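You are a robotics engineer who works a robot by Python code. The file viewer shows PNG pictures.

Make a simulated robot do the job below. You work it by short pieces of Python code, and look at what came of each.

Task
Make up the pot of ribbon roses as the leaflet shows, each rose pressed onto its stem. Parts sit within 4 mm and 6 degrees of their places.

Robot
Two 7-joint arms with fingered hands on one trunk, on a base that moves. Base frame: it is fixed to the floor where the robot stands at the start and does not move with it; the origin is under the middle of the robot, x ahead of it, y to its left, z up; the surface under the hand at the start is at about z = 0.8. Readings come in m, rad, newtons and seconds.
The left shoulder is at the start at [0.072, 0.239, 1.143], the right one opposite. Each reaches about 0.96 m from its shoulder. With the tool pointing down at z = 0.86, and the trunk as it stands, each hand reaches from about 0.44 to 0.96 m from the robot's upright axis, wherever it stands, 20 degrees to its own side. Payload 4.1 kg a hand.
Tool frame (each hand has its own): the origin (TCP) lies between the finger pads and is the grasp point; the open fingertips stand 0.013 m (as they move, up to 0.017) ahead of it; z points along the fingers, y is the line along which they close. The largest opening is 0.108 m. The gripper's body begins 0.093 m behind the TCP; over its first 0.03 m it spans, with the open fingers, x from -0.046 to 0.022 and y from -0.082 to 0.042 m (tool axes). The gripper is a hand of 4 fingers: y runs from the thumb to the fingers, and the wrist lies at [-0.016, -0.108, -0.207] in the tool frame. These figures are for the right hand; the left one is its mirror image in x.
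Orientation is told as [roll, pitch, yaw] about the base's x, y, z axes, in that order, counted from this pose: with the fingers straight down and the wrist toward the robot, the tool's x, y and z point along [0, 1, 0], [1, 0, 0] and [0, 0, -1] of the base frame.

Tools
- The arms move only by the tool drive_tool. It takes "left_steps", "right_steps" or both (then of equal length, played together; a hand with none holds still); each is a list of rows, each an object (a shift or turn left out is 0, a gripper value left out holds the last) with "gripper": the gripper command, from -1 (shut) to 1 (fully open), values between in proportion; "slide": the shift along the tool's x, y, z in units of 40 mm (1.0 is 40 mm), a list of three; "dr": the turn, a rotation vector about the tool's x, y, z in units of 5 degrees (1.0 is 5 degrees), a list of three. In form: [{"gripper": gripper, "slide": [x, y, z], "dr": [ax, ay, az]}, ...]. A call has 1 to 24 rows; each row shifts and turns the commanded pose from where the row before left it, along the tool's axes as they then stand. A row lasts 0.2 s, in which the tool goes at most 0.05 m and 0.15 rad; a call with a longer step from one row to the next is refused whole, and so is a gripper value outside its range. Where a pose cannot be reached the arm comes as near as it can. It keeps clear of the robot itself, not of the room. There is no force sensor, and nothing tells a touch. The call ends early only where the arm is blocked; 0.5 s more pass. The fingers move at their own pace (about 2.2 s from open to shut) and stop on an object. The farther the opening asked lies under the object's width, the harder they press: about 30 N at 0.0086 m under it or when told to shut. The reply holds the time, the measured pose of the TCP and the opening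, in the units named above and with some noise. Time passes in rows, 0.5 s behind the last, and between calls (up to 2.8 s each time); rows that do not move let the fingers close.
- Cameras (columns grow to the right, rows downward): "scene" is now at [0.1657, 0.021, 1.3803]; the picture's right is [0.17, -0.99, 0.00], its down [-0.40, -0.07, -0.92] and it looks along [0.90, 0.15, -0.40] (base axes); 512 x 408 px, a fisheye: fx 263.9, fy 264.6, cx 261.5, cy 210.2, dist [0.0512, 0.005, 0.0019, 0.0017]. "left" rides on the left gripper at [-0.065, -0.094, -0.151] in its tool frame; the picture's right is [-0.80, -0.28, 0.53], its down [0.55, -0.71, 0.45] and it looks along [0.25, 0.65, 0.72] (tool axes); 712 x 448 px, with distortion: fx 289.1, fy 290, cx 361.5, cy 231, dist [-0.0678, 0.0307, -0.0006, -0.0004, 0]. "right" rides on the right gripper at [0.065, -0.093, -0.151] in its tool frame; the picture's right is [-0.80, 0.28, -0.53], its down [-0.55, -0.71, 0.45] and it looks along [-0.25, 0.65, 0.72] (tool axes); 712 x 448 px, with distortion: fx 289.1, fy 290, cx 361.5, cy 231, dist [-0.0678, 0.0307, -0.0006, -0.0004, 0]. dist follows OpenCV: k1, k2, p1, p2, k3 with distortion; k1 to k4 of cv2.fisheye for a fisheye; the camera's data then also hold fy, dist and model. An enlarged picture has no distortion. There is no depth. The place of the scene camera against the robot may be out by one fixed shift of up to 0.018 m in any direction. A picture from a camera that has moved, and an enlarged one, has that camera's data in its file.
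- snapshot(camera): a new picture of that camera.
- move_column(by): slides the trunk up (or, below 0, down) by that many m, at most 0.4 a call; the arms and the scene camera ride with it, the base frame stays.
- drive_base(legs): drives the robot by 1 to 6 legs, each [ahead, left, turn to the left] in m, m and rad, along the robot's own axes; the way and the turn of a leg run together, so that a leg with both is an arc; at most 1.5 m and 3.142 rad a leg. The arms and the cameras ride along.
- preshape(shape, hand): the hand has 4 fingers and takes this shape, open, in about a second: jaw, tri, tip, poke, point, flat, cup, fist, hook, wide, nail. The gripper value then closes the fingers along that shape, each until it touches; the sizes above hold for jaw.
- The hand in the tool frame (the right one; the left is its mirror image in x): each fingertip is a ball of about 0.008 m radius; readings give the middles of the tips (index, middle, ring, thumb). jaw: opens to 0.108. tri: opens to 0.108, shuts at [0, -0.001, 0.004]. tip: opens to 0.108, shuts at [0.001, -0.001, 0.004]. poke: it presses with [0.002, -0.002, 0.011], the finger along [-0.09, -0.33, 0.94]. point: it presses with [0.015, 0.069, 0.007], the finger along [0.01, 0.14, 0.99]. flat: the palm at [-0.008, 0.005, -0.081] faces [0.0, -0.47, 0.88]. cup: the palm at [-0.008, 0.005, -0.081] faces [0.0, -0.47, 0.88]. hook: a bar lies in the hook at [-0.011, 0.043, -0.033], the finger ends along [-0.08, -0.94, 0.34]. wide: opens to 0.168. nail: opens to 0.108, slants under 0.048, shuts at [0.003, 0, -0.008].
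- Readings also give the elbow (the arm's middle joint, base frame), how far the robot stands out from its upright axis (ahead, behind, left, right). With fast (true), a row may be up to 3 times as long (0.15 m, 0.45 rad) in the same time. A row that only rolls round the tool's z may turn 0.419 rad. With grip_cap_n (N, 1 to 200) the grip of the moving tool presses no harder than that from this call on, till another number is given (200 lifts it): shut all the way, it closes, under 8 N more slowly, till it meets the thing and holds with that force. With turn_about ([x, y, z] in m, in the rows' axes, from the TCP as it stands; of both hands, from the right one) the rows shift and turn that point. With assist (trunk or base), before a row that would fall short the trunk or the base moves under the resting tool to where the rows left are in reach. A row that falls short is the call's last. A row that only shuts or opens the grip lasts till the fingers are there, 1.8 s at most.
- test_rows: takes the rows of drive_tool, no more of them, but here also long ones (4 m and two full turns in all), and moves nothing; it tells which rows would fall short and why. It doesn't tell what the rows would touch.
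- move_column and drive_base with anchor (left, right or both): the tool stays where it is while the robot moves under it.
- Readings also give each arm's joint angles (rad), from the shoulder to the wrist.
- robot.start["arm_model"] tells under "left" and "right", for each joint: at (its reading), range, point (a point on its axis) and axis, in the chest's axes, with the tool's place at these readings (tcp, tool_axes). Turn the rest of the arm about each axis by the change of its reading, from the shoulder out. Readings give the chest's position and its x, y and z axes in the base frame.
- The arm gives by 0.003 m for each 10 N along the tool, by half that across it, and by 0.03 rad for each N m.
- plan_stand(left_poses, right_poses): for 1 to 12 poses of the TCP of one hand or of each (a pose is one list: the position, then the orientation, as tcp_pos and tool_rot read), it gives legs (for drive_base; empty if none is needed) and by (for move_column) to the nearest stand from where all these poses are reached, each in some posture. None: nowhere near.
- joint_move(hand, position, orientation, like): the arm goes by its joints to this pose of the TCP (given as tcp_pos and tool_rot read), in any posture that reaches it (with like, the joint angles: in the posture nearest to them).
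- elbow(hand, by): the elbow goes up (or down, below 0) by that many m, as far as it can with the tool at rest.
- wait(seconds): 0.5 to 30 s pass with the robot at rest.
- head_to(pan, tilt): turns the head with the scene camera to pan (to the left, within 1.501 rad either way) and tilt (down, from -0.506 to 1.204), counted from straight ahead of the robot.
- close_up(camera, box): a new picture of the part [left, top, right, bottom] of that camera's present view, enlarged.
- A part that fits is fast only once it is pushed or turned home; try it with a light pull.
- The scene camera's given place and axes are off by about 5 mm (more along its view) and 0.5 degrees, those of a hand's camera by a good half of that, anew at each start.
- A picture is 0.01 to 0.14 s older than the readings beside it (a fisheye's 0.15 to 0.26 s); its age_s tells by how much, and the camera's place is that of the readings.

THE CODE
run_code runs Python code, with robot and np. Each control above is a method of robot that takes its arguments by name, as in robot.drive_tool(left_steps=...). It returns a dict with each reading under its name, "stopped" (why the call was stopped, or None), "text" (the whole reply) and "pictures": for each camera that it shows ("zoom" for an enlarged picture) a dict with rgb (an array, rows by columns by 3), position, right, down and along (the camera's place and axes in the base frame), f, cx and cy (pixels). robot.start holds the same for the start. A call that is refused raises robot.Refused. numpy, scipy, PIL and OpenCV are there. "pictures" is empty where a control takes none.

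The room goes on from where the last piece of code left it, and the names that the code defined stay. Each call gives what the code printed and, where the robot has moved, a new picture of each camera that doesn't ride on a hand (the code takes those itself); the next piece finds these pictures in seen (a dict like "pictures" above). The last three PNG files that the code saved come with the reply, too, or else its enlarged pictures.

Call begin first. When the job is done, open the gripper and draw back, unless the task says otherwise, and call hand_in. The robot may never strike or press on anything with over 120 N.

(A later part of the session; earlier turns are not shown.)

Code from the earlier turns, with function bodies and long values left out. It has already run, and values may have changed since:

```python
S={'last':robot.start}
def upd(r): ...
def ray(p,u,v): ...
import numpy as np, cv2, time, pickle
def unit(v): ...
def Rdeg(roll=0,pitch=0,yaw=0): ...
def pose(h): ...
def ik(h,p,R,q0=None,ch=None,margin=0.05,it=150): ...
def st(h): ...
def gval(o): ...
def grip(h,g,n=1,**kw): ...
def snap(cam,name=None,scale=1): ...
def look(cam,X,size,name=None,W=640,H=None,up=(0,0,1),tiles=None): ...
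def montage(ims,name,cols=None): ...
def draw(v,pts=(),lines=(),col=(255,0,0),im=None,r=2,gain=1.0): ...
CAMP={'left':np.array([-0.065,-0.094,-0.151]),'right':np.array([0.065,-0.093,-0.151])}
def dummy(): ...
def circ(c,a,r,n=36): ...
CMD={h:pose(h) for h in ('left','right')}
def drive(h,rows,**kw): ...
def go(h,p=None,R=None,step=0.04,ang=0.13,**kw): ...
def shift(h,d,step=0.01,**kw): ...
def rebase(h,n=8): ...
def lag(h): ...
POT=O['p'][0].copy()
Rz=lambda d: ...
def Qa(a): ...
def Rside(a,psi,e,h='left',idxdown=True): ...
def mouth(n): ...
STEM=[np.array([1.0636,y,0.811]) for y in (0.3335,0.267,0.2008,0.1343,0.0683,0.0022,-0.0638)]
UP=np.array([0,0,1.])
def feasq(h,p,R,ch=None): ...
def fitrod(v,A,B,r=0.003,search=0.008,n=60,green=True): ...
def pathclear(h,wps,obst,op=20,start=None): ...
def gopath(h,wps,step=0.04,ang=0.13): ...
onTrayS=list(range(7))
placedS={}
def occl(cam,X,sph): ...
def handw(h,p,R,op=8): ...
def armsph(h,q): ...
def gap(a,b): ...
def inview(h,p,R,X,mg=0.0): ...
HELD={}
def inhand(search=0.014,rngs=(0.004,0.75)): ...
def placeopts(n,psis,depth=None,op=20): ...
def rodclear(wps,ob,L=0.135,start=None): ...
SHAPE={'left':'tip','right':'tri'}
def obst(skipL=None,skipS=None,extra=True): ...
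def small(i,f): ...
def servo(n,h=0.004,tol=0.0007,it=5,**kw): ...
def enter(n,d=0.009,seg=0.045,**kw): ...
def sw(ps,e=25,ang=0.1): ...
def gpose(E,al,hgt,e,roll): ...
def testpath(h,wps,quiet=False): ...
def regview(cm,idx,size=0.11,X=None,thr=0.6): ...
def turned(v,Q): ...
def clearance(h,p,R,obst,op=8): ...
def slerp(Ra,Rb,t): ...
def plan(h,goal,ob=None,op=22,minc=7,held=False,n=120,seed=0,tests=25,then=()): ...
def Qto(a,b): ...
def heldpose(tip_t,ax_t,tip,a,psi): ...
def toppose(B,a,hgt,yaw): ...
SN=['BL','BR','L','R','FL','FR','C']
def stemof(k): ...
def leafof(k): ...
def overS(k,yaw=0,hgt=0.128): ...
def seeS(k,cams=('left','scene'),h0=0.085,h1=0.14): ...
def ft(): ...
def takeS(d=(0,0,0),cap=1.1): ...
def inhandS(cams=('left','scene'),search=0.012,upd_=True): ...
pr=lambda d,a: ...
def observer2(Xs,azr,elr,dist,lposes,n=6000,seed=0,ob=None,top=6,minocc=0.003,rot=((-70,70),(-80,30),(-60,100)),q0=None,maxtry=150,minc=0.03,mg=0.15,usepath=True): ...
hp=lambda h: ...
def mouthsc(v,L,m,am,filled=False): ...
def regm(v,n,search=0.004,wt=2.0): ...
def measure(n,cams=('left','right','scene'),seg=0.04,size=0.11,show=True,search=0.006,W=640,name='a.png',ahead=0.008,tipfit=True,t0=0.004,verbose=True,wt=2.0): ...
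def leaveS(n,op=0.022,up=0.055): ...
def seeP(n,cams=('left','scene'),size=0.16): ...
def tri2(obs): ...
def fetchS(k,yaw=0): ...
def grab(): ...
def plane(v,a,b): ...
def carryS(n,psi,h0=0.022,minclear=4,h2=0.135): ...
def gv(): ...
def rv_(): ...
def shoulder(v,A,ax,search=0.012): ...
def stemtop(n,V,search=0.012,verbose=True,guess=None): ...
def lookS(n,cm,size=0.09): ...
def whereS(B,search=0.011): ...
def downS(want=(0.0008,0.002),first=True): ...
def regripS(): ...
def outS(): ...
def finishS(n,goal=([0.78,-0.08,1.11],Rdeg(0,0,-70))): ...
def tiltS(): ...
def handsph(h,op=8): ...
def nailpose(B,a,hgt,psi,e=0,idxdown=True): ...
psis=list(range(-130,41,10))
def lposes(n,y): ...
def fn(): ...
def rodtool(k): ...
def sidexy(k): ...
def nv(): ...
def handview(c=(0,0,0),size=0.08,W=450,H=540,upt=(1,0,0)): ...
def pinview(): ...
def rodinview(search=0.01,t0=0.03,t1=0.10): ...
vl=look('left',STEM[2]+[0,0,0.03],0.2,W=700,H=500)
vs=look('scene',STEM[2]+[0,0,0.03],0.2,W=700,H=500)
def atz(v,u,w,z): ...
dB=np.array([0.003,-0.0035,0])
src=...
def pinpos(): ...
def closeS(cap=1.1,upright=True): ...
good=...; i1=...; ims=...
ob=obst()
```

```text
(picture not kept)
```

```python
grip('left',gval(0.022),n=2); G,X,ok,im=whereS(STEM[2]); print((X-STEM[2])*1e3,ok)
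go('left',[0.95,0.17,1.06],Rdeg(0,-20,0),step=0.03)
r=upd(robot.preshape(shape='nail',hand='left')); SHAPE['left']='nail'; grip('left',gval(0.018),n=2,grip_cap_n=3)
src='''
NP=np.array([-0.0025,-0.0005,-0.0082])
def fn(): return (np.array(S['last']['left_fingertips'])[[0,3]]*1000).round(1).tolist()
def fgap(): F=np.array(fn()); return round(float(np.linalg.norm(F[0]-F[1])),1)
def sideS(k,X,psi,e,hgt=0.136):
    B=STEM[k]; a=unit(X-B); pg,Rg=nailpose(B,a,hgt,psi,e); u=unit(Rg[:,2]-(Rg[:,2]@a)*a)
    w=plan('left',(pg-u*0.04+a*0.005,Rg),op=18,minc=8,then=[(pg,Rg)]); gopath('left',w,step=0.03); rebase('left',1); go('left',pg-u*0.03,Rg); rebase('left',2)
    HELD.update(kind='S',k=k,B=B,pg=pg,Rg=Rg,hgt=hgt,a=a,u=u)
    go('left',pg-u*0.012,Rg,step=0.012); rebase('left',3); go('left',pg,Rg,step=0.006)
    HELD.update(tip=NP-Rg.T@a*hgt,ax=Rg.T@a)
def seeside(search=0.009):
    t,a=HELD['tip'],HELD['ax']; L=HELD['hgt']; v,p,R=handview(t+a*(L-0.04),0.09,upt=a,W=330,H=560); A,B=p+R@(t+a*(L-0.09)),p+R@(t+a*(L-0.018)); a_,b_,q,s=fitrod(v,A,B,search=search)
    oa,ob=(a_-A)@s,(b_-B)@s; oc=ob+(ob-oa)*0.018/0.072; u=unit(np.cross([0,1,0],a)); u*=np.sign(u[2]); st_=R.T@s
    return draw(v,[p+R@NP],[[A,B]],gain=1.5),oc,st_@u,st_[1],np.degrees((ob-oa)/0.072),q
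def delta():
    im,oc,su,sy,tl,q=seeside(); print('   t %.1f forward %.1f mm, tilt %.1f, score %.2f, gap'%(S['last']['time'],oc/su*1e3,tl/su,q),fgap(),fn()); return im,oc/su
'''
open('lib16.py','a').write(src); exec(src)
sideS(2,X,30,30); i0,d=delta(); grip('left',-1,n=3,grip_cap_n=3); i1,d=delta(); montage([i0,i1],'a.png')
```

```text
stem at grip height, tool mm [ 0.9  3.5 61.8] scores 1.14 0.43
[  4.4642   2.5395 149.5   ] True
plan 1 [25]
   t 1160.8 forward -0.2 mm, tilt -0.3, score 1.33, gap 35.1 [[-2.1, 16.9, -6.8], [-0.9, -18.1, -8.5]]
   t 1162.3 forward 3.5 mm, tilt 1.5, score 1.33, gap 18.8 [[-3.5, 8.2, -6.9], [-2.4, -10.5, -8.8]]
at 1162 s; pictures: scene, a.png
```

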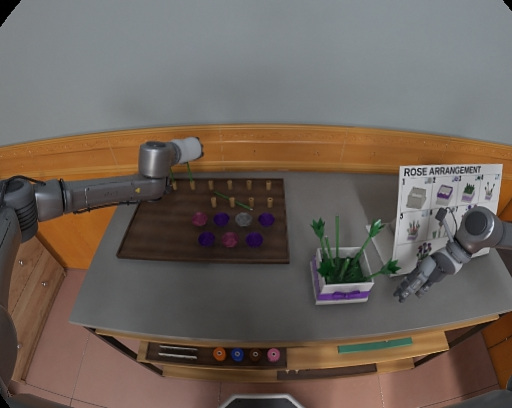

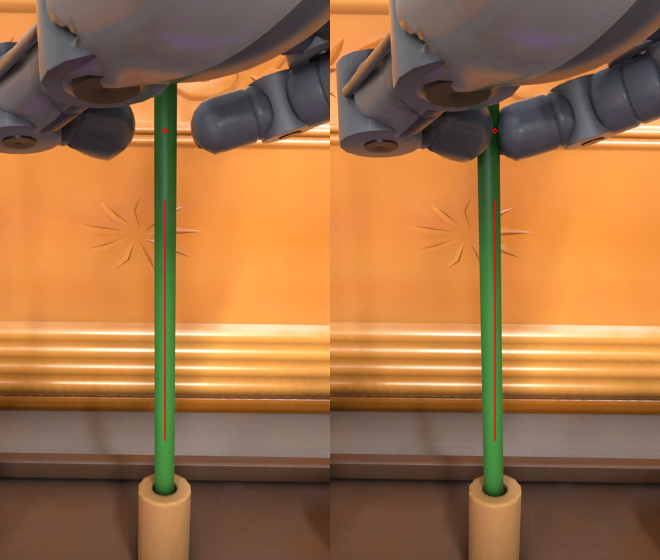

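```python
src='''
def wig(n=2):
    p,R=CMD['left']; rows=[]; ut=R.T@UP
    for z,w in [(0.1,0.6),(0.05,0.6),(-0.1,-0.6),(-0.1,-0.6),(-0.1,-0.6),(0,-0.6),(0.1,0.6),(0.05,0.6)]*n: rows.append({'slide':(ut*z).tolist(),'dr':(ut*w).tolist()})
    drive('left',rows)
'''
open('lib16.py','a').write(src); exec(src)
shift('left',[0,0,0.012],step=0.004); ims=[delta()[0]]
for i in range(8):
    wig(); im,d=delta()
    if i%2: ims.append(im)
    if fgap()<14: break
montage(ims,'a.png')
```

```text
t 1163.6 forward 3.6 mm, tilt 1.8, score 1.34, gap 18.8 [[-3.5, 8.2, -6.9], [-2.4, -10.5, -8.8]]
   t 1167.3 forward 4.1 mm, tilt 0.9, score 1.33, gap 18.8 [[-3.5, 8.2, -6.9], [-2.4, -10.5, -8.8]]
   t 1171.0 forward 4.4 mm, tilt 1.9, score 1.34, gap 18.8 [[-3.5, 8.2, -6.9], [-2.2, -10.4, -9.1]]
   t 1175.4 forward 4.4 mm, tilt 0.7, score 1.35, gap 18.8 [[-3.5, 8.2, -6.9], [-2.2, -10.4, -9.1]]
   t 1179.1 forward 5.0 mm, tilt 1.7, score 1.35, gap 17.0 [[-3.3, 6.5, -7.2], [-2.2, -10.4, -9.1]]
   t 1182.8 forward 8.0 mm, tilt 2.8, score 1.33, gap 15.0 [[-3.3, 6.0, -7.0], [-2.0, -8.8, -9.2]]
   t 1186.5 forward 8.5 mm, tilt 2.3, score 1.31, gap 15.2 [[-3.0, 6.2, -6.8], [-2.0, -8.8, -9.2]]
   t 1190.2 forward 8.6 mm, tilt 1.1, score 1.30, gap 15.2 [[-3.0, 6.2, -6.8], [-2.0, -8.8, -9.2]]
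   t 1193.9 forward 8.4 mm, tilt 0.7, score 1.30, gap 15.0 [[-3.0, 6.2, -6.8], [-2.2, -8.7, -7.8]]
at 1194 s; pictures: scene, a.png
```

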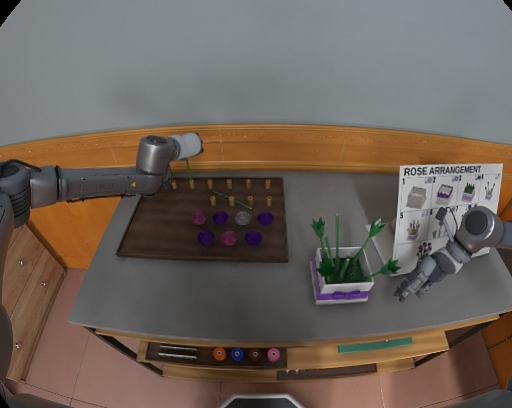

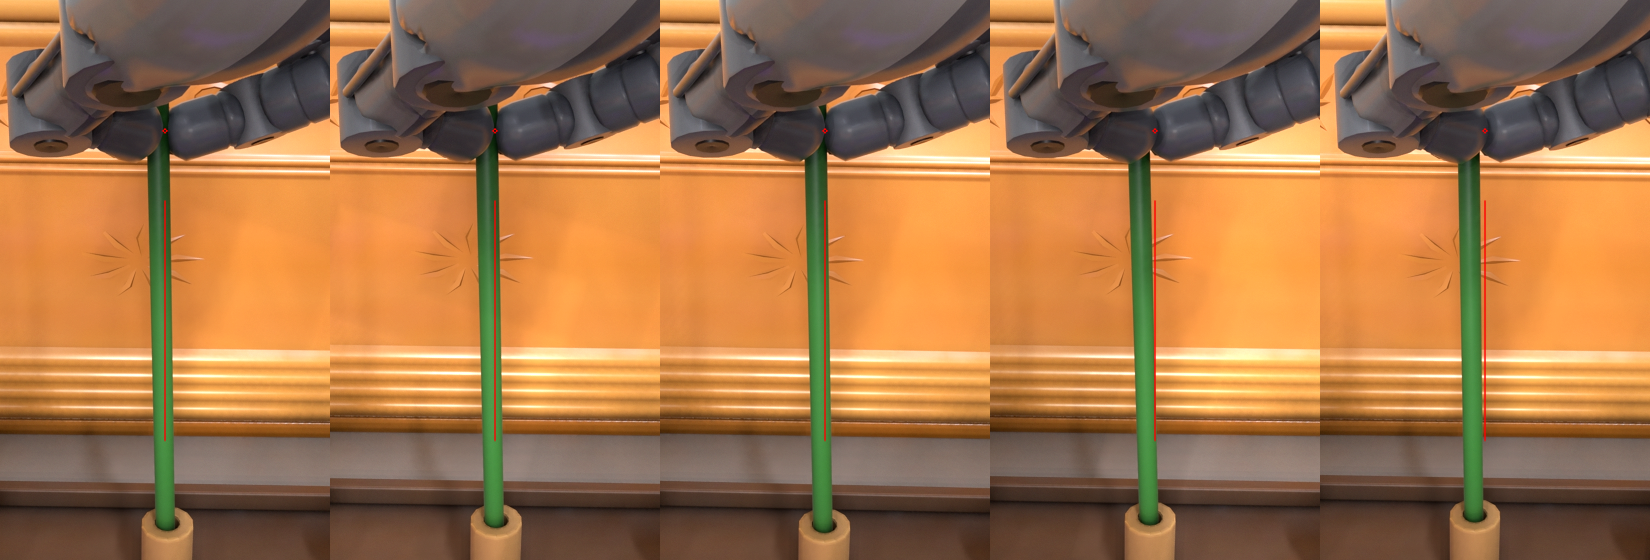

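```python
ims=[]
for i in range(8):
    wig(); im,d=delta()
    if i%2: ims.append(im)
    if fgap()<13.5: ims.append(im); break
p,R=pose('left'); ims.append(draw(look('scene',p,0.07,W=330,H=560),[],gain=1.3)); montage(ims,'a.png')
```

```text
t 1197.6 forward 8.4 mm, tilt 0.2, score 1.30, gap 15.2 [[-3.0, 6.2, -6.8], [-1.6, -8.7, -9.4]]
   t 1201.3 forward 8.4 mm, tilt 0.2, score 1.30, gap 15.2 [[-3.0, 6.2, -6.8], [-1.6, -8.7, -9.4]]
   t 1205.0 forward 8.5 mm, tilt 1.1, score 1.29, gap 14.9 [[-3.0, 6.2, -6.8], [-1.9, -8.6, -8.1]]
   t 1208.7 forward 8.3 mm, tilt -0.2, score 1.29, gap 15.6 [[-3.0, 6.2, -6.8], [-1.5, -9.1, -9.4]]
   t 1212.4 forward 8.3 mm, tilt 0.0, score 1.29, gap 15.6 [[-3.0, 6.2, -6.8], [-1.5, -9.1, -9.4]]
   t 1216.1 forward 8.1 mm, tilt -0.9, score 1.28, gap 15.6 [[-3.0, 6.2, -6.8], [-1.5, -9.1, -9.4]]
   t 1219.8 forward 8.6 mm, tilt -0.3, score 1.26, gap 14.7 [[-3.0, 6.2, -6.8], [-2.0, -8.3, -9.3]]
   t 1223.5 forward 12.6 mm, tilt 1.8, score 1.24, gap 11.3 [[-4.1, 4.6, -6.7], [-1.9, -6.2, -9.2]]
at 1224 s; pictures: scene, a.png
```

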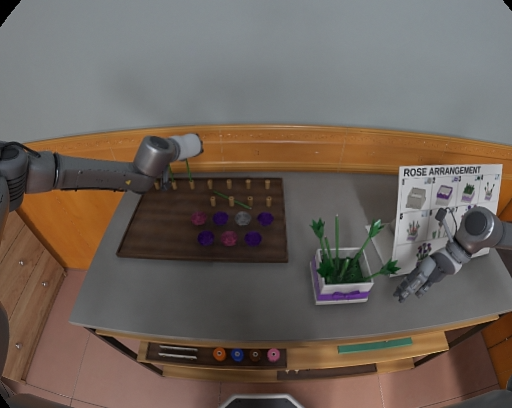

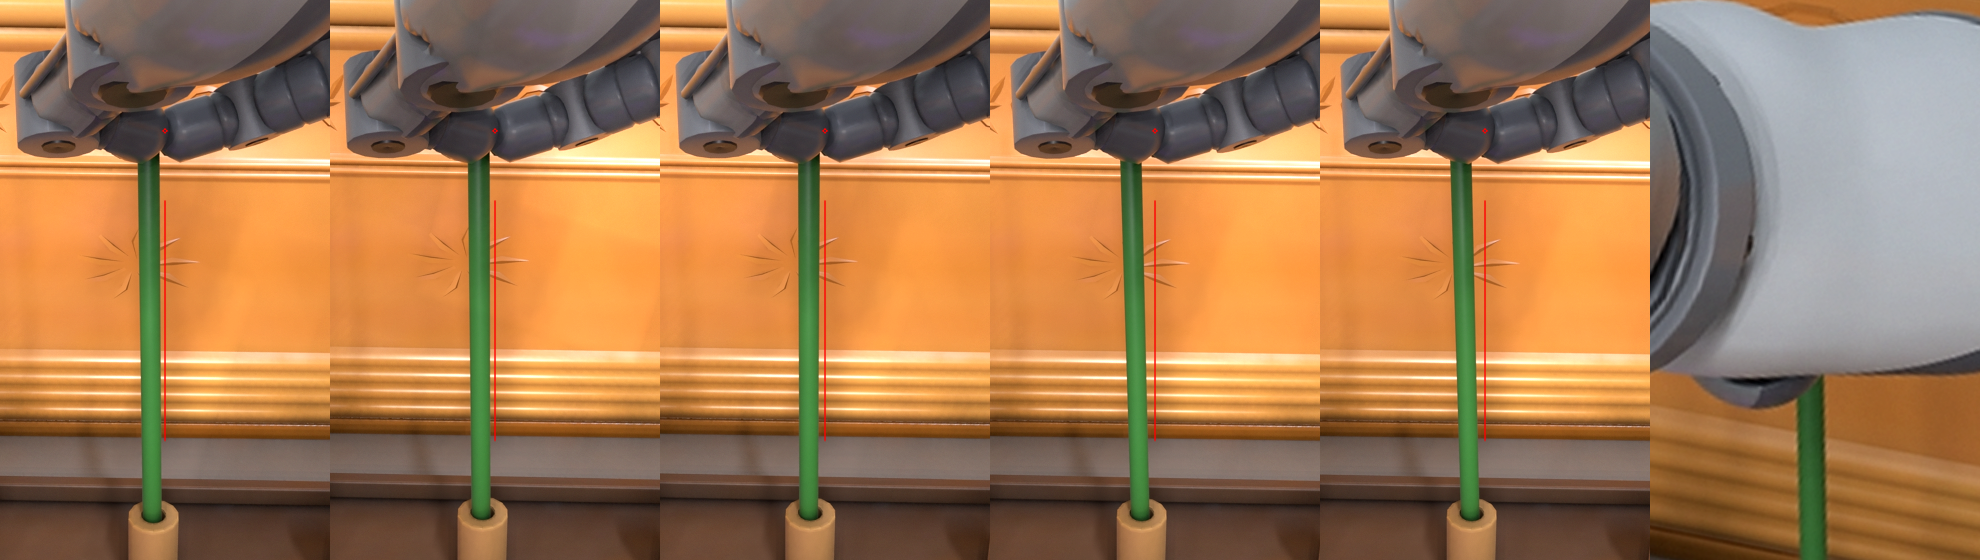

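```python
grip('left',gval(0.02),n=2); p,R=CMD['left']; go('left',p-HELD['u']*0.045+UP*0.01,step=0.015); rebase('left',1)
src='''
def heldpose(tip_t,ax_t,tip,a,psi):
    u=unit(np.array([0,0,1.])-ax_t[2]*ax_t); Ft=np.array([u,np.cross(ax_t,u),ax_t]).T
    R=Qa(a)@Rz(psi)@Ft.T; return tip-R@tip_t,R
def lposes(n,y,hs=(0.022,-0.02,0.135)):
    m,am=mouth(n); return [heldpose(HELD['tip'],HELD['ax'],m+am*h,am,y) for h in hs]
'''
open('lib16.py','a').write(src); exec(src)
cs=snap('scene')['position']
for n,y in (('BR',-80),('FR',-100),('C',-40),('C',-100),('R',10)):
    m,am=mouth(n); pre=lposes(n,y,(0.005,))[0]; cl=pre[0]+pre[1]@CAMP['left']; ql,e=ik('left',*pre); LS=np.concatenate([handw('left',*pre),armsph('left',ql)]); d=m-cl
    print(n,y,'left los az %.0f el %.0f D %.2f'%(np.degrees(np.arctan2(d[1],d[0])),np.degrees(np.arcsin(-unit(d)[2])),np.linalg.norm(d)),'occl left %.0f'%(occl(cl,m+am*0.004,obst())*1e3),'scene by arm %.0f'%(occl(cs,m,LS)*1e3),'sin l-s %.2f'%np.linalg.norm(np.cross(pr(d,am),pr(m-cs,am))),'in view',inview('left',*pre,m,0.05))
m,am=mouth('BR'); m2,am2=mouth('FR')
O=observer2([m+am*0.003,m+am*0.04,m2+am2*0.003,m2+am2*0.04],(-5,35),(15,50),(0.2,0.34),lposes('BR',-80)+lposes('FR',-100),n=30000,maxtry=1500,rot=((-60,60),(-60,40),(-60,40)))
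```

```text
BR -80 left los az -126 el 42 D 0.24 occl left 6 scene by arm 83 sin l-s 0.98 in view True
FR -100 left los az -124 el 56 D 0.24 occl left 12 scene by arm 18 sin l-s 0.94 in view True
C -40 left los az -71 el 41 D 0.24 occl left 10 scene by arm 25 sin l-s 0.63 in view True
C -100 left los az -131 el 41 D 0.24 occl left -0 scene by arm 41 sin l-s 0.99 in view True
R 10 left los az -6 el 45 D 0.24 occl left 12 scene by arm -1 sin l-s 0.46 in view True
0 [ 0.6876 -0.3788  0.8712] [ 50. -26. -56.] az 13 el 23 D 0.20 occl 9 clear 41 left 54 [-0.48 -0.    0.33  2.28 -2.79  0.47 -2.52]
1 [ 0.6761 -0.3894  0.8788] [ 12. -21. -20.] az 18 el 32 D 0.22 occl 8 clear 41 left 44 [-0.34  0.72  0.19  2.42 -2.81  1.07 -2.37]
2 [ 0.6419 -0.3474  0.8496] [ 42.  -5. -44.] az 16 el 30 D 0.24 occl 9 clear 32 left 61 [-0.49  0.6   0.15  2.42 -2.81  0.92 -1.84]
3 [ 0.6719 -0.3491  0.8624] [ 37. -25. -33.] az 13 el 23 D 0.23 occl 8 clear 35 left 72 [-0.49  0.5   0.16  2.34 -2.81  0.63 -2.27]
4 [ 0.6218 -0.3388  0.8497] [ 24. -11. -28.] az 8 el 28 D 0.24 occl 9 clear 34 left 64 [-0.45  0.23  0.34  2.46 -2.66  1.16 -2.69]
5 [ 0.6389 -0.3805  0.8495] [  8. -23. -16.] az 12 el 20 D 0.23 occl 8 clear 32 left 84 [-0.48  0.48  0.24  2.44 -2.8   0.95 -2.7 ]
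3410 {'clear': 531, 'ik': 42, 'left': 4, 'path': 1}
at 1226 s; pictures: scene
```

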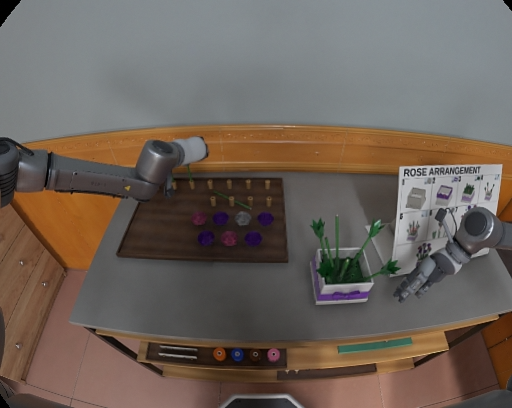

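```python
p,R,q=O[3]; print(pathclear('right',[(p,R)],obst(),10)); gopath('right',[(p,R)],step=0.02,ang=0.1); rebase('right',1); st('right')
V=[look(cm,POT+[0,0,0.02],0.16,W=700,H=640) for cm in ('right','scene')]
montage([draw(v,[],[circ(*mouth(k),0.0035) for k in SN],gain=1.3) for v in V],'a.png')
```

```text
[34]
right p [ 0.6719 -0.3479  0.8637] rpy [ 36.61 -24.58 -32.49] open 0.0101 q [-0.497, 0.545, 0.145, 2.351, -2.861, 0.621, -2.196] t 1230.1
at 1230 s; pictures: scene, a.png
```

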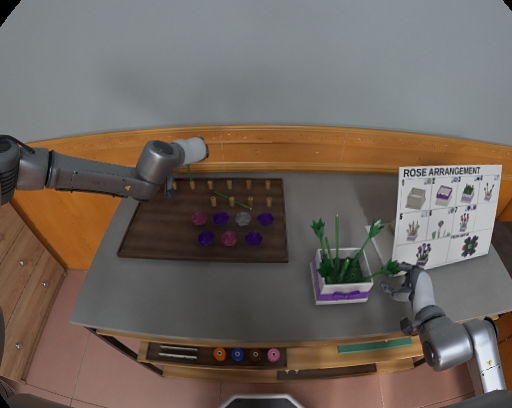

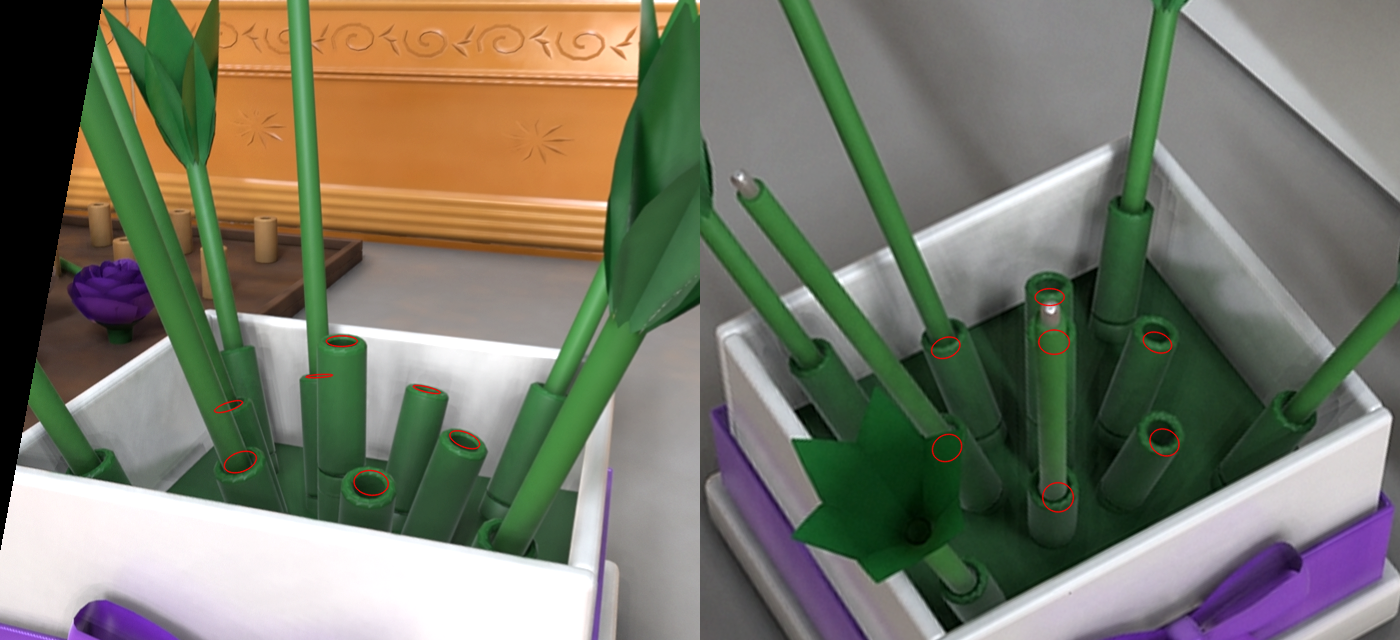

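```python
src='''
def locS(k,psi=30,e=30):
    B=STEM[k]; R=Rside(UP,psi,e); u=unit(np.r_[R[:2,2],0]); p=B+UP*0.225-u*0.03
    w=plan('left',(p,R),op=20,minc=8); gopath('left',w,step=0.03); rebase('left',1); go('left',p,R); rebase('left',2)
    G,X,ok,im=whereS(B,search=0.013); print('top off by',((X-B)*1e3).round(1),ok)
    if not ok: montage([im],'a.png'); raise RuntimeError('look first')
    return X,im
def closeN(cap=3):
    i0,d=delta(); grip('left',-1,n=3,grip_cap_n=cap); i1,d=delta(); return d,[i0,i1]
'''
open('lib16.py','a').write(src); exec(src)
grip('left',gval(0.018),n=2)
X,im=locS(2); sideS(2,X,30,30); d,ims=closeN(); montage([small(im,0.9)]+ims,'a.png')
```

```text
plan 1 [35]
   stem at grip height, tool mm [-63.8  -0.1  83.6] scores 1.17 0.95
top off by [ 10.5   6.8 149.5] True
plan 1 [19]
   t 1235.6 forward 0.6 mm, tilt -1.2, score 1.33, gap 35.5 [[-1.6, 17.5, -7.4], [-1.6, -18.0, -8.8]]
   t 1237.0 forward -2.9 mm, tilt -3.0, score 1.34, gap 17.7 [[-3.3, 9.3, -7.0], [-2.9, -8.3, -9.1]]
at 1237 s; pictures: scene, a.png
```

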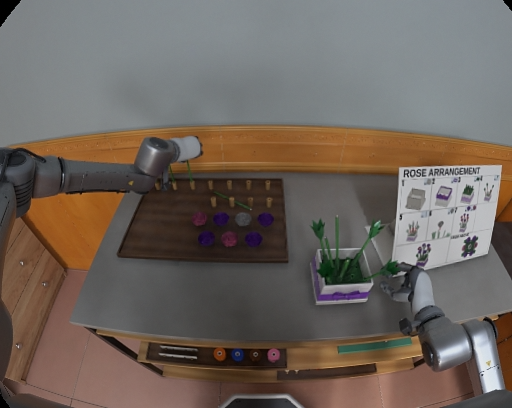

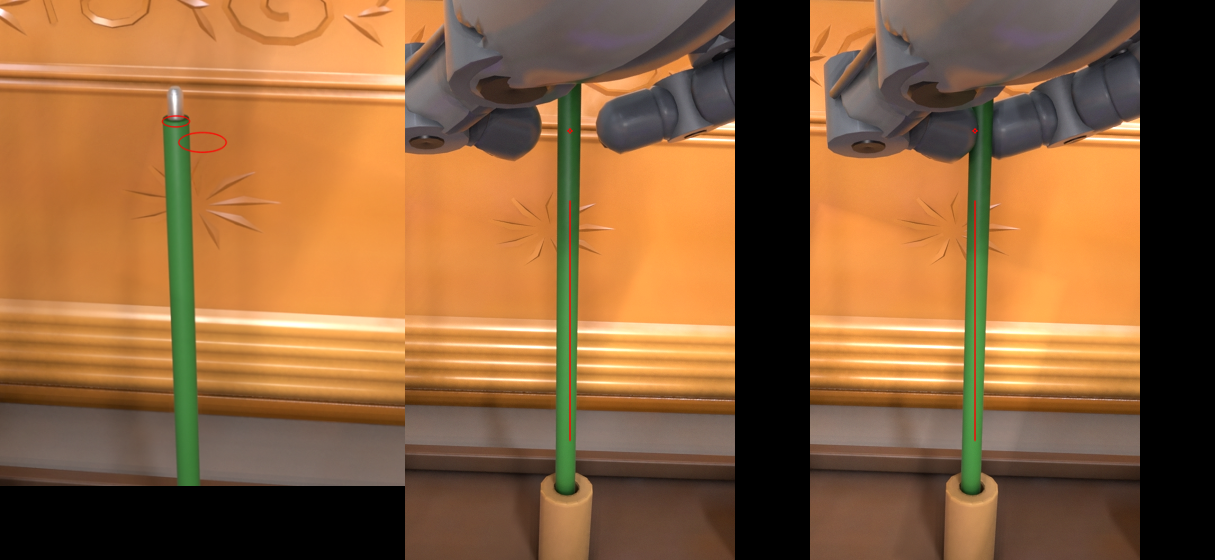

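```python
src='''
def delta():
    im,oc,su,sy,tl,q=seeside(); F=np.array(fn()); y=F[:,1].mean()/1e3-NP[1] if fgap()<21 else 0; d=(oc-sy*y)/su
    print('   t %.1f forward %.1f mm (raw %.1f), tilt %.1f, score %.2f, gap'%(S['last']['time'],d*1e3,oc/su*1e3,tl/su,q),fgap(),fn()); return im,d
def recloseN(d,want=0.002,cap=3):
    grip('left',gval(0.012),n=2); shift('left',HELD['u']*(d-want),step=0.004); return closeN(cap)
'''
open('lib16.py','a').write(src); exec(src)
im,d=delta(); d,ims=recloseN(d); montage(ims,'a.png')
```

```text
t 1237.0 forward -1.2 mm (raw -2.9), tilt -3.0, score 1.34, gap 17.7 [[-3.3, 9.3, -7.0], [-2.9, -8.3, -9.1]]
   t 1239.1 forward 1.9 mm (raw 1.9), tilt -2.9, score 1.31, gap 28.3 [[-2.7, 13.8, -6.7], [-1.3, -14.4, -9.1]]
   t 1240.5 forward 1.0 mm (raw -0.6), tilt -4.3, score 1.32, gap 19.4 [[-3.2, 10.1, -7.8], [-1.9, -9.3, -8.1]]
at 1241 s; pictures: scene, a.png
```

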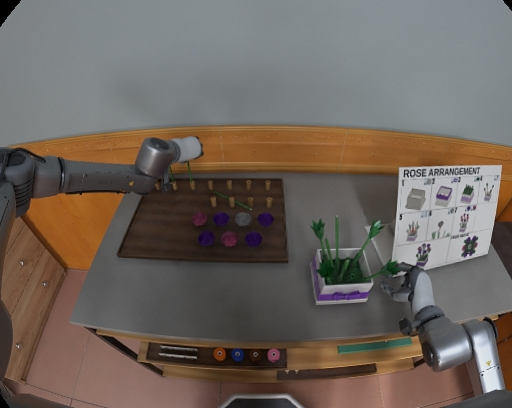

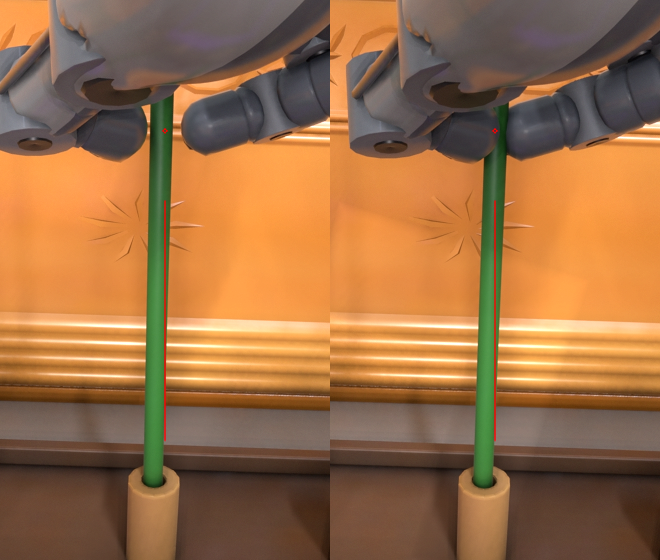

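```python
src='''
def outN():
    p,R=pose('left'); G=p+R@NP; B=HELD['B']; a=unit(G-B); L=np.linalg.norm(G-B)
    shift('left',a*0.046,step=0.008); im,d=delta(); onTrayS.remove(HELD['k'])
    HELD.update(tip=NP-R.T@a*L,ax=R.T@a)
    return [im]+inhandS(search=0.012)
'''
open('lib16.py','a').write(src); exec(src)
ims=outN(); montage(ims,'a.png'); placeopts('BR',list(range(-110,-39,10)),depth=0.022,op=14)
```

```text
t 1242.2 forward 2.3 mm (raw -0.5), tilt -8.1, score 1.36, gap 18.0 [[-3.2, 10.1, -7.8], [-1.4, -7.8, -8.0]]
   left score 1.29 off 7.7 1.5
   scene score 1.38 off 6.6 0.7
   tip [(-1.7, 0.88), (1.0, 0.58)]
in hand tip [-116.7   -6.2   66.3] axis [ 0.84   0.058 -0.539] turned 4.0 [[-3.2, 10.1, -7.8], [8.9, -4.5, -58.3], [-1.4, -7.8, -8.0]]
BR    .  12  15  15  13  11   8   6
   -110-100 -90 -80 -70 -60 -50 -40
at 1242 s; pictures: scene, a.png
```

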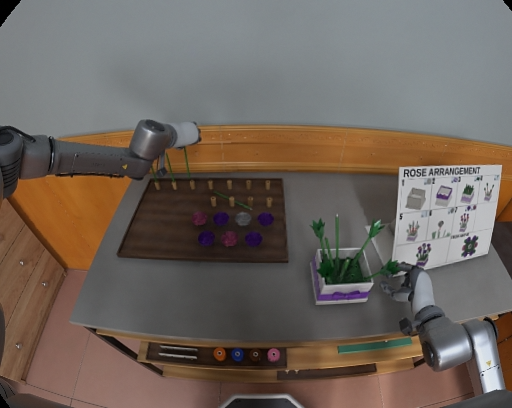

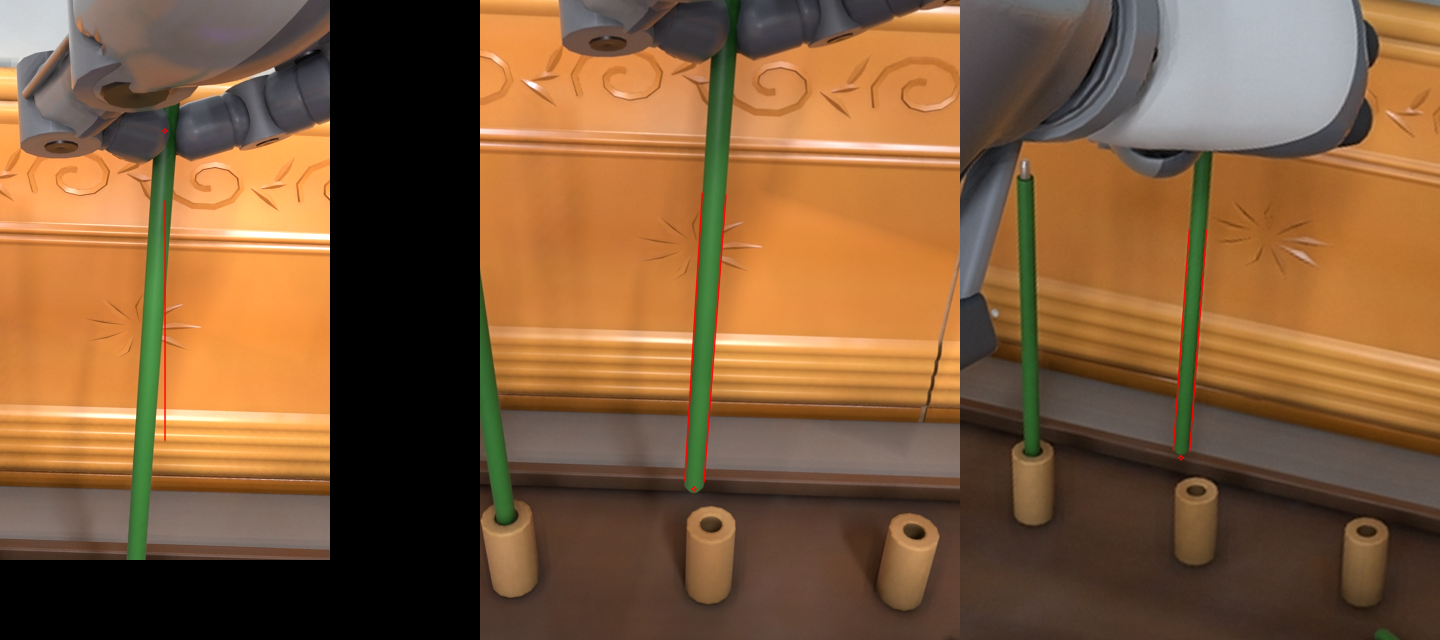

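```python
src='''
def carryN(n,psi,h0=0.022,minclear=4,h2=0.135,depth=0.022,lift=(-0.05,-0.02,0.1)):
    m,am=mouth(n); hp=lambda h:heldpose(HELD['tip'],HELD['ax'],m+am*h,am,psi)
    pre,fin,hi,hi2=hp(h0),hp(-depth),hp(0.06),hp(h2); ob=obst()
    c=pathclear('left',[hi,pre,fin],ob,12,start=hi2); c2=rodclear([hi,pre],ob,start=hi2); print('clear hand',c,'part',c2)
    if min(c+c2)<minclear: raise RuntimeError('too close')
    g=gap(np.concatenate([handw('left',*x) for x in (fin,hi,hi2)]),np.concatenate([handw('right',*CMD['right']),armsph('right',np.array(S['last']['right_joint angles']))])); print('to the right hand %.0f'%(g*1e3))
    if g<0.02: raise RuntimeError('right hand')
    if lift is not None: go('left',CMD['left'][0]+np.array(lift),step=0.025)
    w=plan('left',hi2,ob,op=12,minc=12,held=True,then=[hi,pre,fin])
    gopath('left',w,step=0.028,ang=0.11); rebase('left',1); print(S['last']['time'],fgap(),fn())
    if fgap()<13.8: raise RuntimeError('lost?')
    HELD['ims0']=[inhand(search=0.02)]
    pre,hi=hp(h0),hp(0.06); gopath('left',[hi,pre],step=0.025); rebase('left',1); go('left',*pre); print(S['last']['time'],fgap(),fn())
'''
open('lib16.py','a').write(src); exec(src)
n='BR'; carryN(n,-80); V=measure(n,search=0.012); montage(HELD['ims0'],'b.png')
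```

```text
clear hand [78, 47, 15] part [19, 16]
to the right hand 122
plan 1 [77]
1248.2 16.9 [[-3.1, 8.4, -6.6], [-1.9, -8.4, -7.4]]
in hand: score 1.37 0.79 tip [-0.1145 -0.0079  0.0662] axis [ 0.8351  0.0716 -0.5454] turned 0.9
1251.4 16.9 [[-3.1, 8.4, -6.6], [-1.9, -8.4, -7.4]]
   ['left 0.86 [-1.2 -1.1]', 'right 0.82 [0.1 0.8]', 'scene 1.09 [-0.4 -2.5]']
   left score 1.19 off -0.0 -0.6
   right score 1.30 off -0.1 0.1
   scene score 1.41 off 0.4 0.2
   tip [(-2.4, 0.81), (-3.1, 0.85), (-3.2, 0.95)]
tip above mouth 16.7 mm, sideways [ 1.4  0.4 -0.3] |1.45| tilt 0.9
at 1251 s; pictures: scene, a.png, b.png
```

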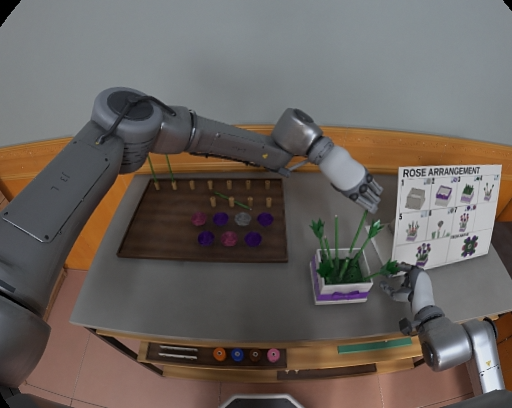

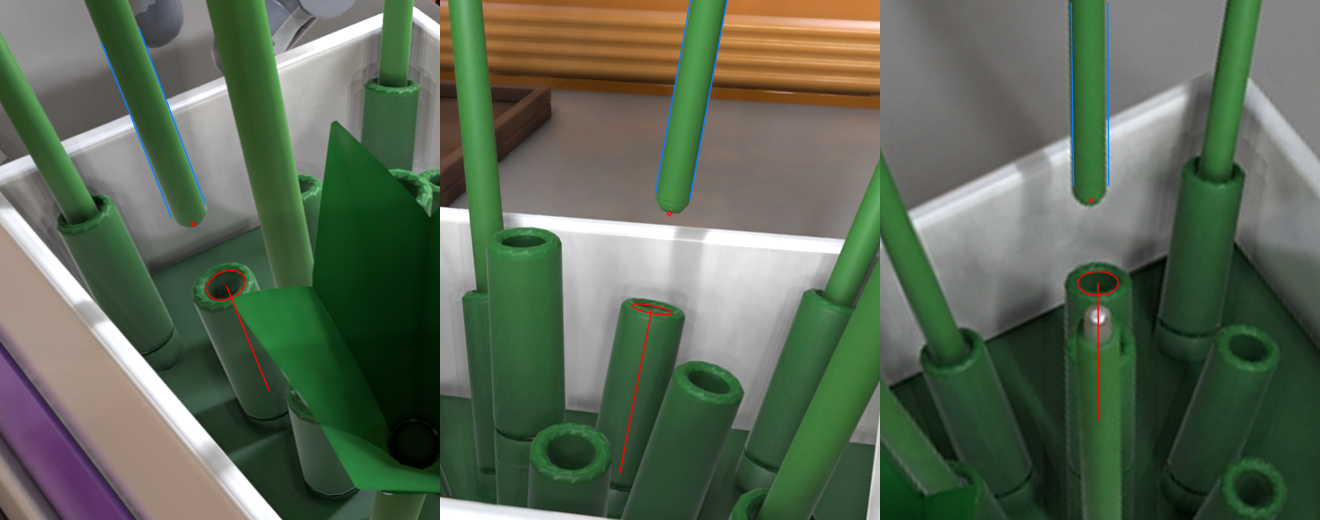

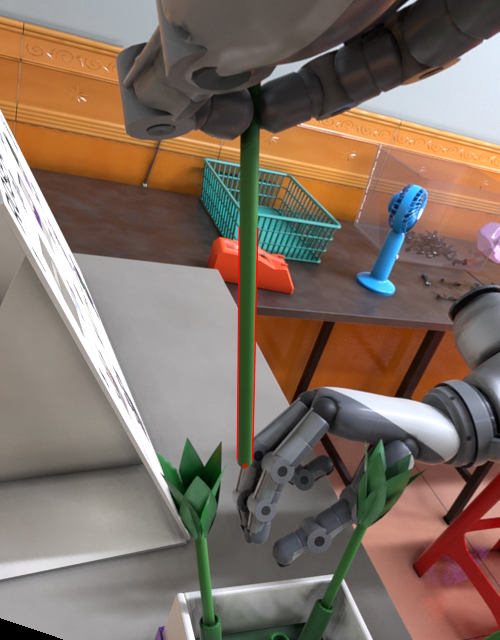

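```python
ok=servo(n,h=0.005,tol=0.0007,show=False); ims=list(HELD['ims']); print(fgap())
if ok: enter(n,show=False); ims+=HELD['ims']
montage([small(i,0.9) for i in ims],'a.png',3); print(ok,fgap(),fn())
```

```text
tip above mouth 4.0 mm, sideways [-1.7 -0.9  0.3] |1.93| tilt 0.6 ['left 0.34 [-1.5 -0.8]', 'right 0.92 [0.9 0.2]', 'scene 1.04 [-0.1 -2.4]']
tip above mouth 5.1 mm, sideways [ 1.1  0.6 -0.2] |1.32| tilt 0.8 ['left 0.46 [-1.9 -1.3]', 'right 0.84 [0.8 1. ]', 'scene 1.08 [-0.1 -2.5]']
tip above mouth 5.3 mm, sideways [-0.3 -0.5  0. ] |0.62| tilt 0.8 ['left 0.37 [-2.1 -0.9]', 'right 0.84 [0.9 1. ]', 'scene 1.08 [ 0.  -2.5]']
17.4
lag [ 0.4  1.9 -2. ]
tip above mouth -8.2 mm, sideways [ 0.6  0.2 -0.1] |0.65| tilt 0.9 ['left 0.60 [-1.4 -1. ]', 'right 0.83 [0.9 0.8]', 'scene 0.84 [ 0.  -2.4]']
True 17.4 [[-3.1, 8.4, -6.6], [-1.7, -8.9, -8.1]]
at 1256 s; pictures: scene, a.png
```

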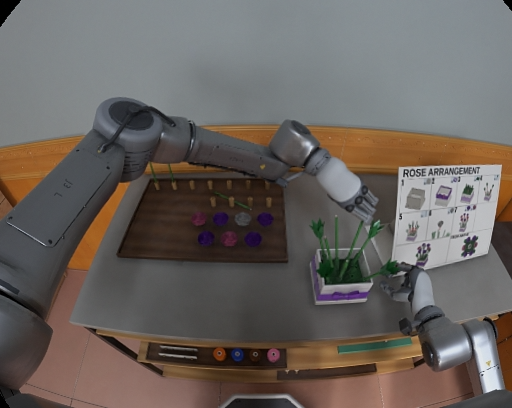

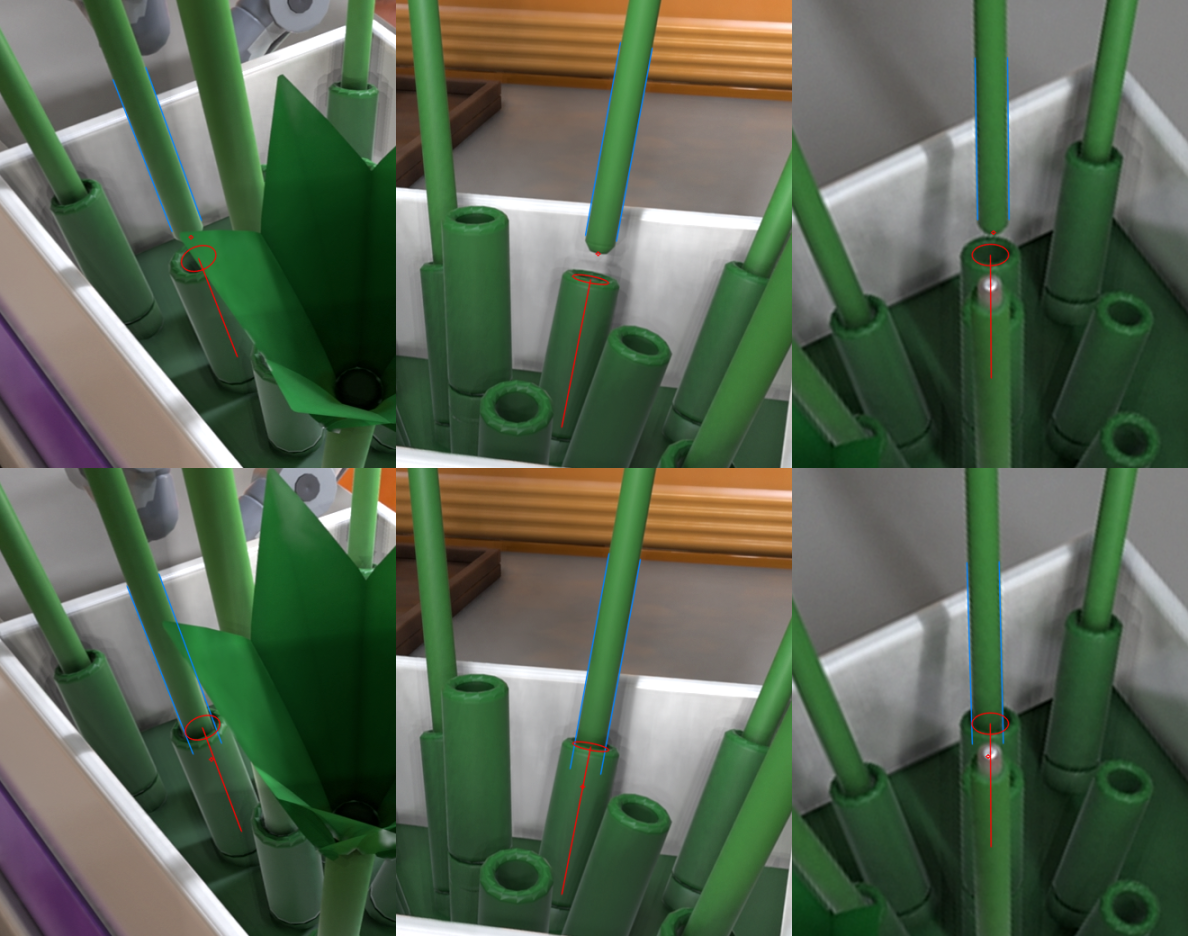

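```python
src='''
def finishN(n,depth=0.028,op=0.02):
    m,am=mouth(n); HELD['lat']=HELD['lat']*0; ob=obst(); p,R=CMD['left']; d=depth+HELD['h']
    c=pathclear('left',[(p-am*d,R),(p+am*0.03,R)],ob,op*1000); print('clear',c)
    if min(c)<5: raise RuntimeError('too close')
    shift('left',-am*d,step=0.005); print(lag('left'),fgap()); grip('left',gval(op),n=2); placedS[n]=1
    im=draw(look('left',m+am*0.07,0.13,W=420,H=560,up=am),[],gain=1.3)
    gopath('left',[(CMD['left'][0]+am*0.055,R)],step=0.01)
    return im
def checkS(n,cams=('left','right','scene')):
    m,am=mouth(n); out=unit(np.r_[am[:2],0]+1e-9)*(0.006 if n!='C' else 0)
    V=[look(cm,m+am*0.07,0.13,W=420,H=560,up=am) for cm in cams]
    return V,[draw(v,[],[circ(m,am,0.00575),circ(m+am*0.1175+out,am,0.005)],gain=1.3) for v in V]
'''
open('lib16.py','a').write(src); exec(src)
im=finishN(n); V,ims=checkS(n); montage([im]+ims,'a.png')
```

```text
clear [16, 20]
[-0.7  1.4 -2.2] 17.5
at 1260 s; pictures: scene, a.png
```

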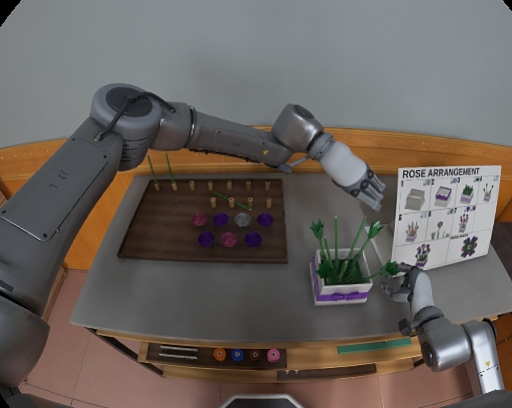

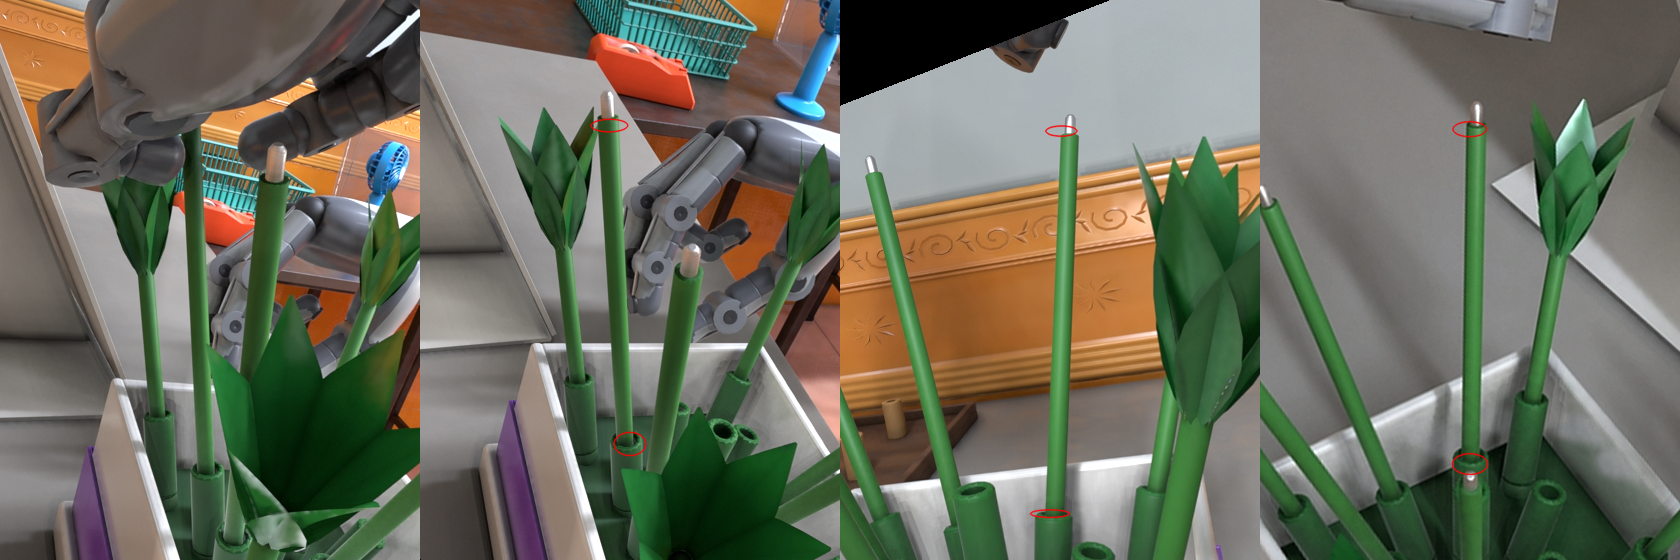

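```python
src='''
def gripN(k,X=None,psi=30,e=30):
    if X is None: X=STEM[k]+UP*0.1495
    grip('left',gval(0.018),n=2); sideS(k,X,psi,e); im,d=delta()
    if abs(d)>0.008: montage([im],'a.png'); raise RuntimeError('look first')
    d,ims=closeN()
    for i in range(3):
        if 0.0007<d<0.003 and fgap()>17: break
        d,ims=recloseN(d)
    return d,ims
'''
open('lib16.py','a').write(src); exec(src)
X,im=locS(1); d,ims=gripN(1); montage([small(im,0.9)]+ims,'a.png')
```

```text
plan 1 [35]
   stem at grip height, tool mm [-65.7  -0.6  78.9] scores 1.27 0.97
top off by [  5.3   3.2 149.5] True
plan 1 [30]
   t 1270.7 forward 5.2 mm (raw 5.2), tilt 0.0, score 1.32, gap 34.0 [[-2.0, 16.8, -7.7], [-1.7, -17.1, -9.9]]
   t 1270.7 forward 5.2 mm (raw 5.2), tilt 0.0, score 1.32, gap 34.0 [[-2.0, 16.8, -7.7], [-1.7, -17.1, -9.9]]
   t 1272.4 forward 7.0 mm (raw 6.4), tilt 1.0, score 1.30, gap 16.5 [[-2.7, 8.0, -6.8], [-2.7, -8.3, -9.2]]
   t 1274.7 forward 3.0 mm (raw 3.0), tilt 0.0, score 1.33, gap 28.3 [[-2.0, 14.1, -6.9], [-0.9, -14.2, -8.0]]
   t 1276.0 forward 6.1 mm (raw 4.5), tilt 0.7, score 1.32, gap 15.0 [[-4.0, 7.9, -7.9], [-2.4, -7.0, -8.8]]
   t 1278.4 forward -2.6 mm (raw -2.6), tilt 0.0, score 1.36, gap 29.1 [[-1.8, 14.3, -8.3], [-0.5, -14.7, -9.7]]
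   t 1279.7 forward -0.1 mm (raw 1.9), tilt 1.9, score 1.35, gap 18.5 [[-2.7, 7.5, -6.8], [-1.9, -10.9, -8.7]]
   t 1281.7 forward 3.0 mm (raw 3.0), tilt 1.6, score 1.33, gap 28.9 [[-1.7, 14.5, -6.5], [-0.3, -14.2, -9.3]]
   t 1283.0 forward 4.2 mm (raw 5.3), tilt 2.8, score 1.34, gap 17.1 [[-2.6, 7.3, -6.8], [-2.5, -9.6, -9.3]]
at 1283 s; pictures: scene, a.png
```

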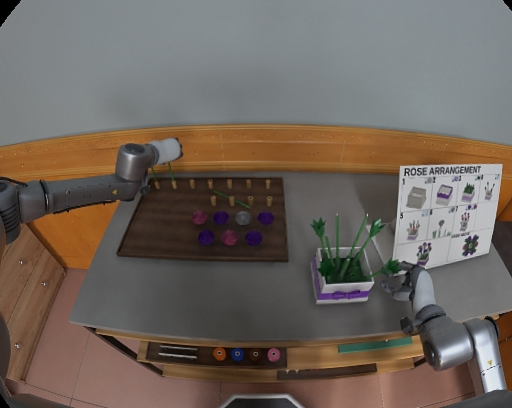

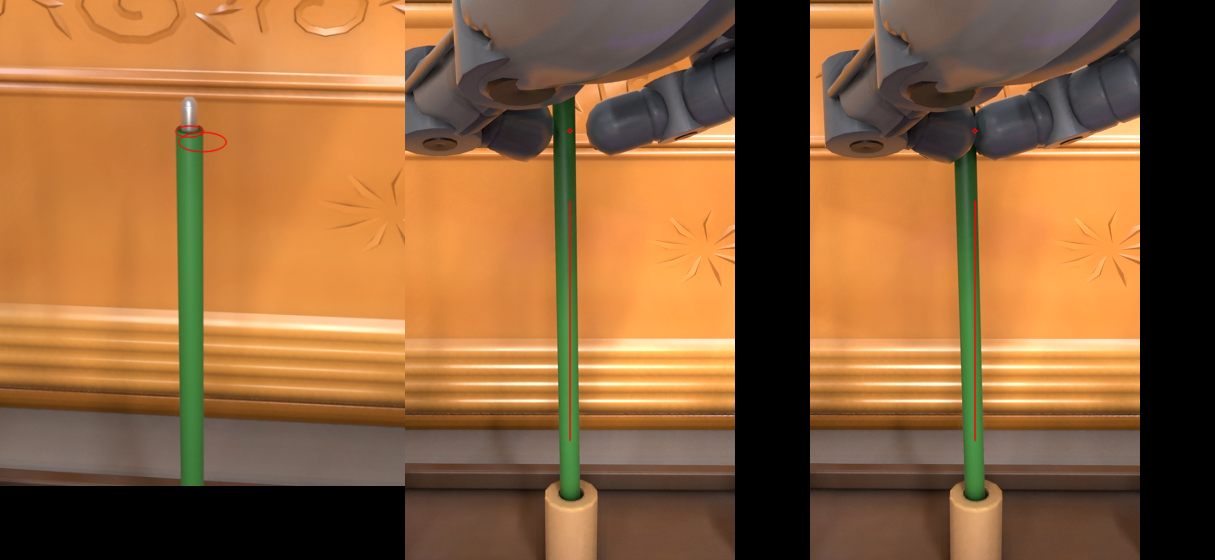

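```python
for i in range(3):
    d,ims=recloseN(d,want=0.0018)
    if 0.0005<d<0.0033 and fgap()>17.3: break
montage(ims,'a.png')
```

```text
t 1285.3 forward 4.1 mm (raw 4.1), tilt 2.7, score 1.35, gap 29.0 [[-2.6, 13.7, -6.5], [-0.8, -15.1, -8.9]]
   t 1286.6 forward 1.8 mm (raw 1.3), tilt 1.0, score 1.35, gap 19.5 [[-2.5, 9.5, -7.1], [-1.9, -9.9, -8.4]]
at 1287 s; pictures: scene, a.png
```

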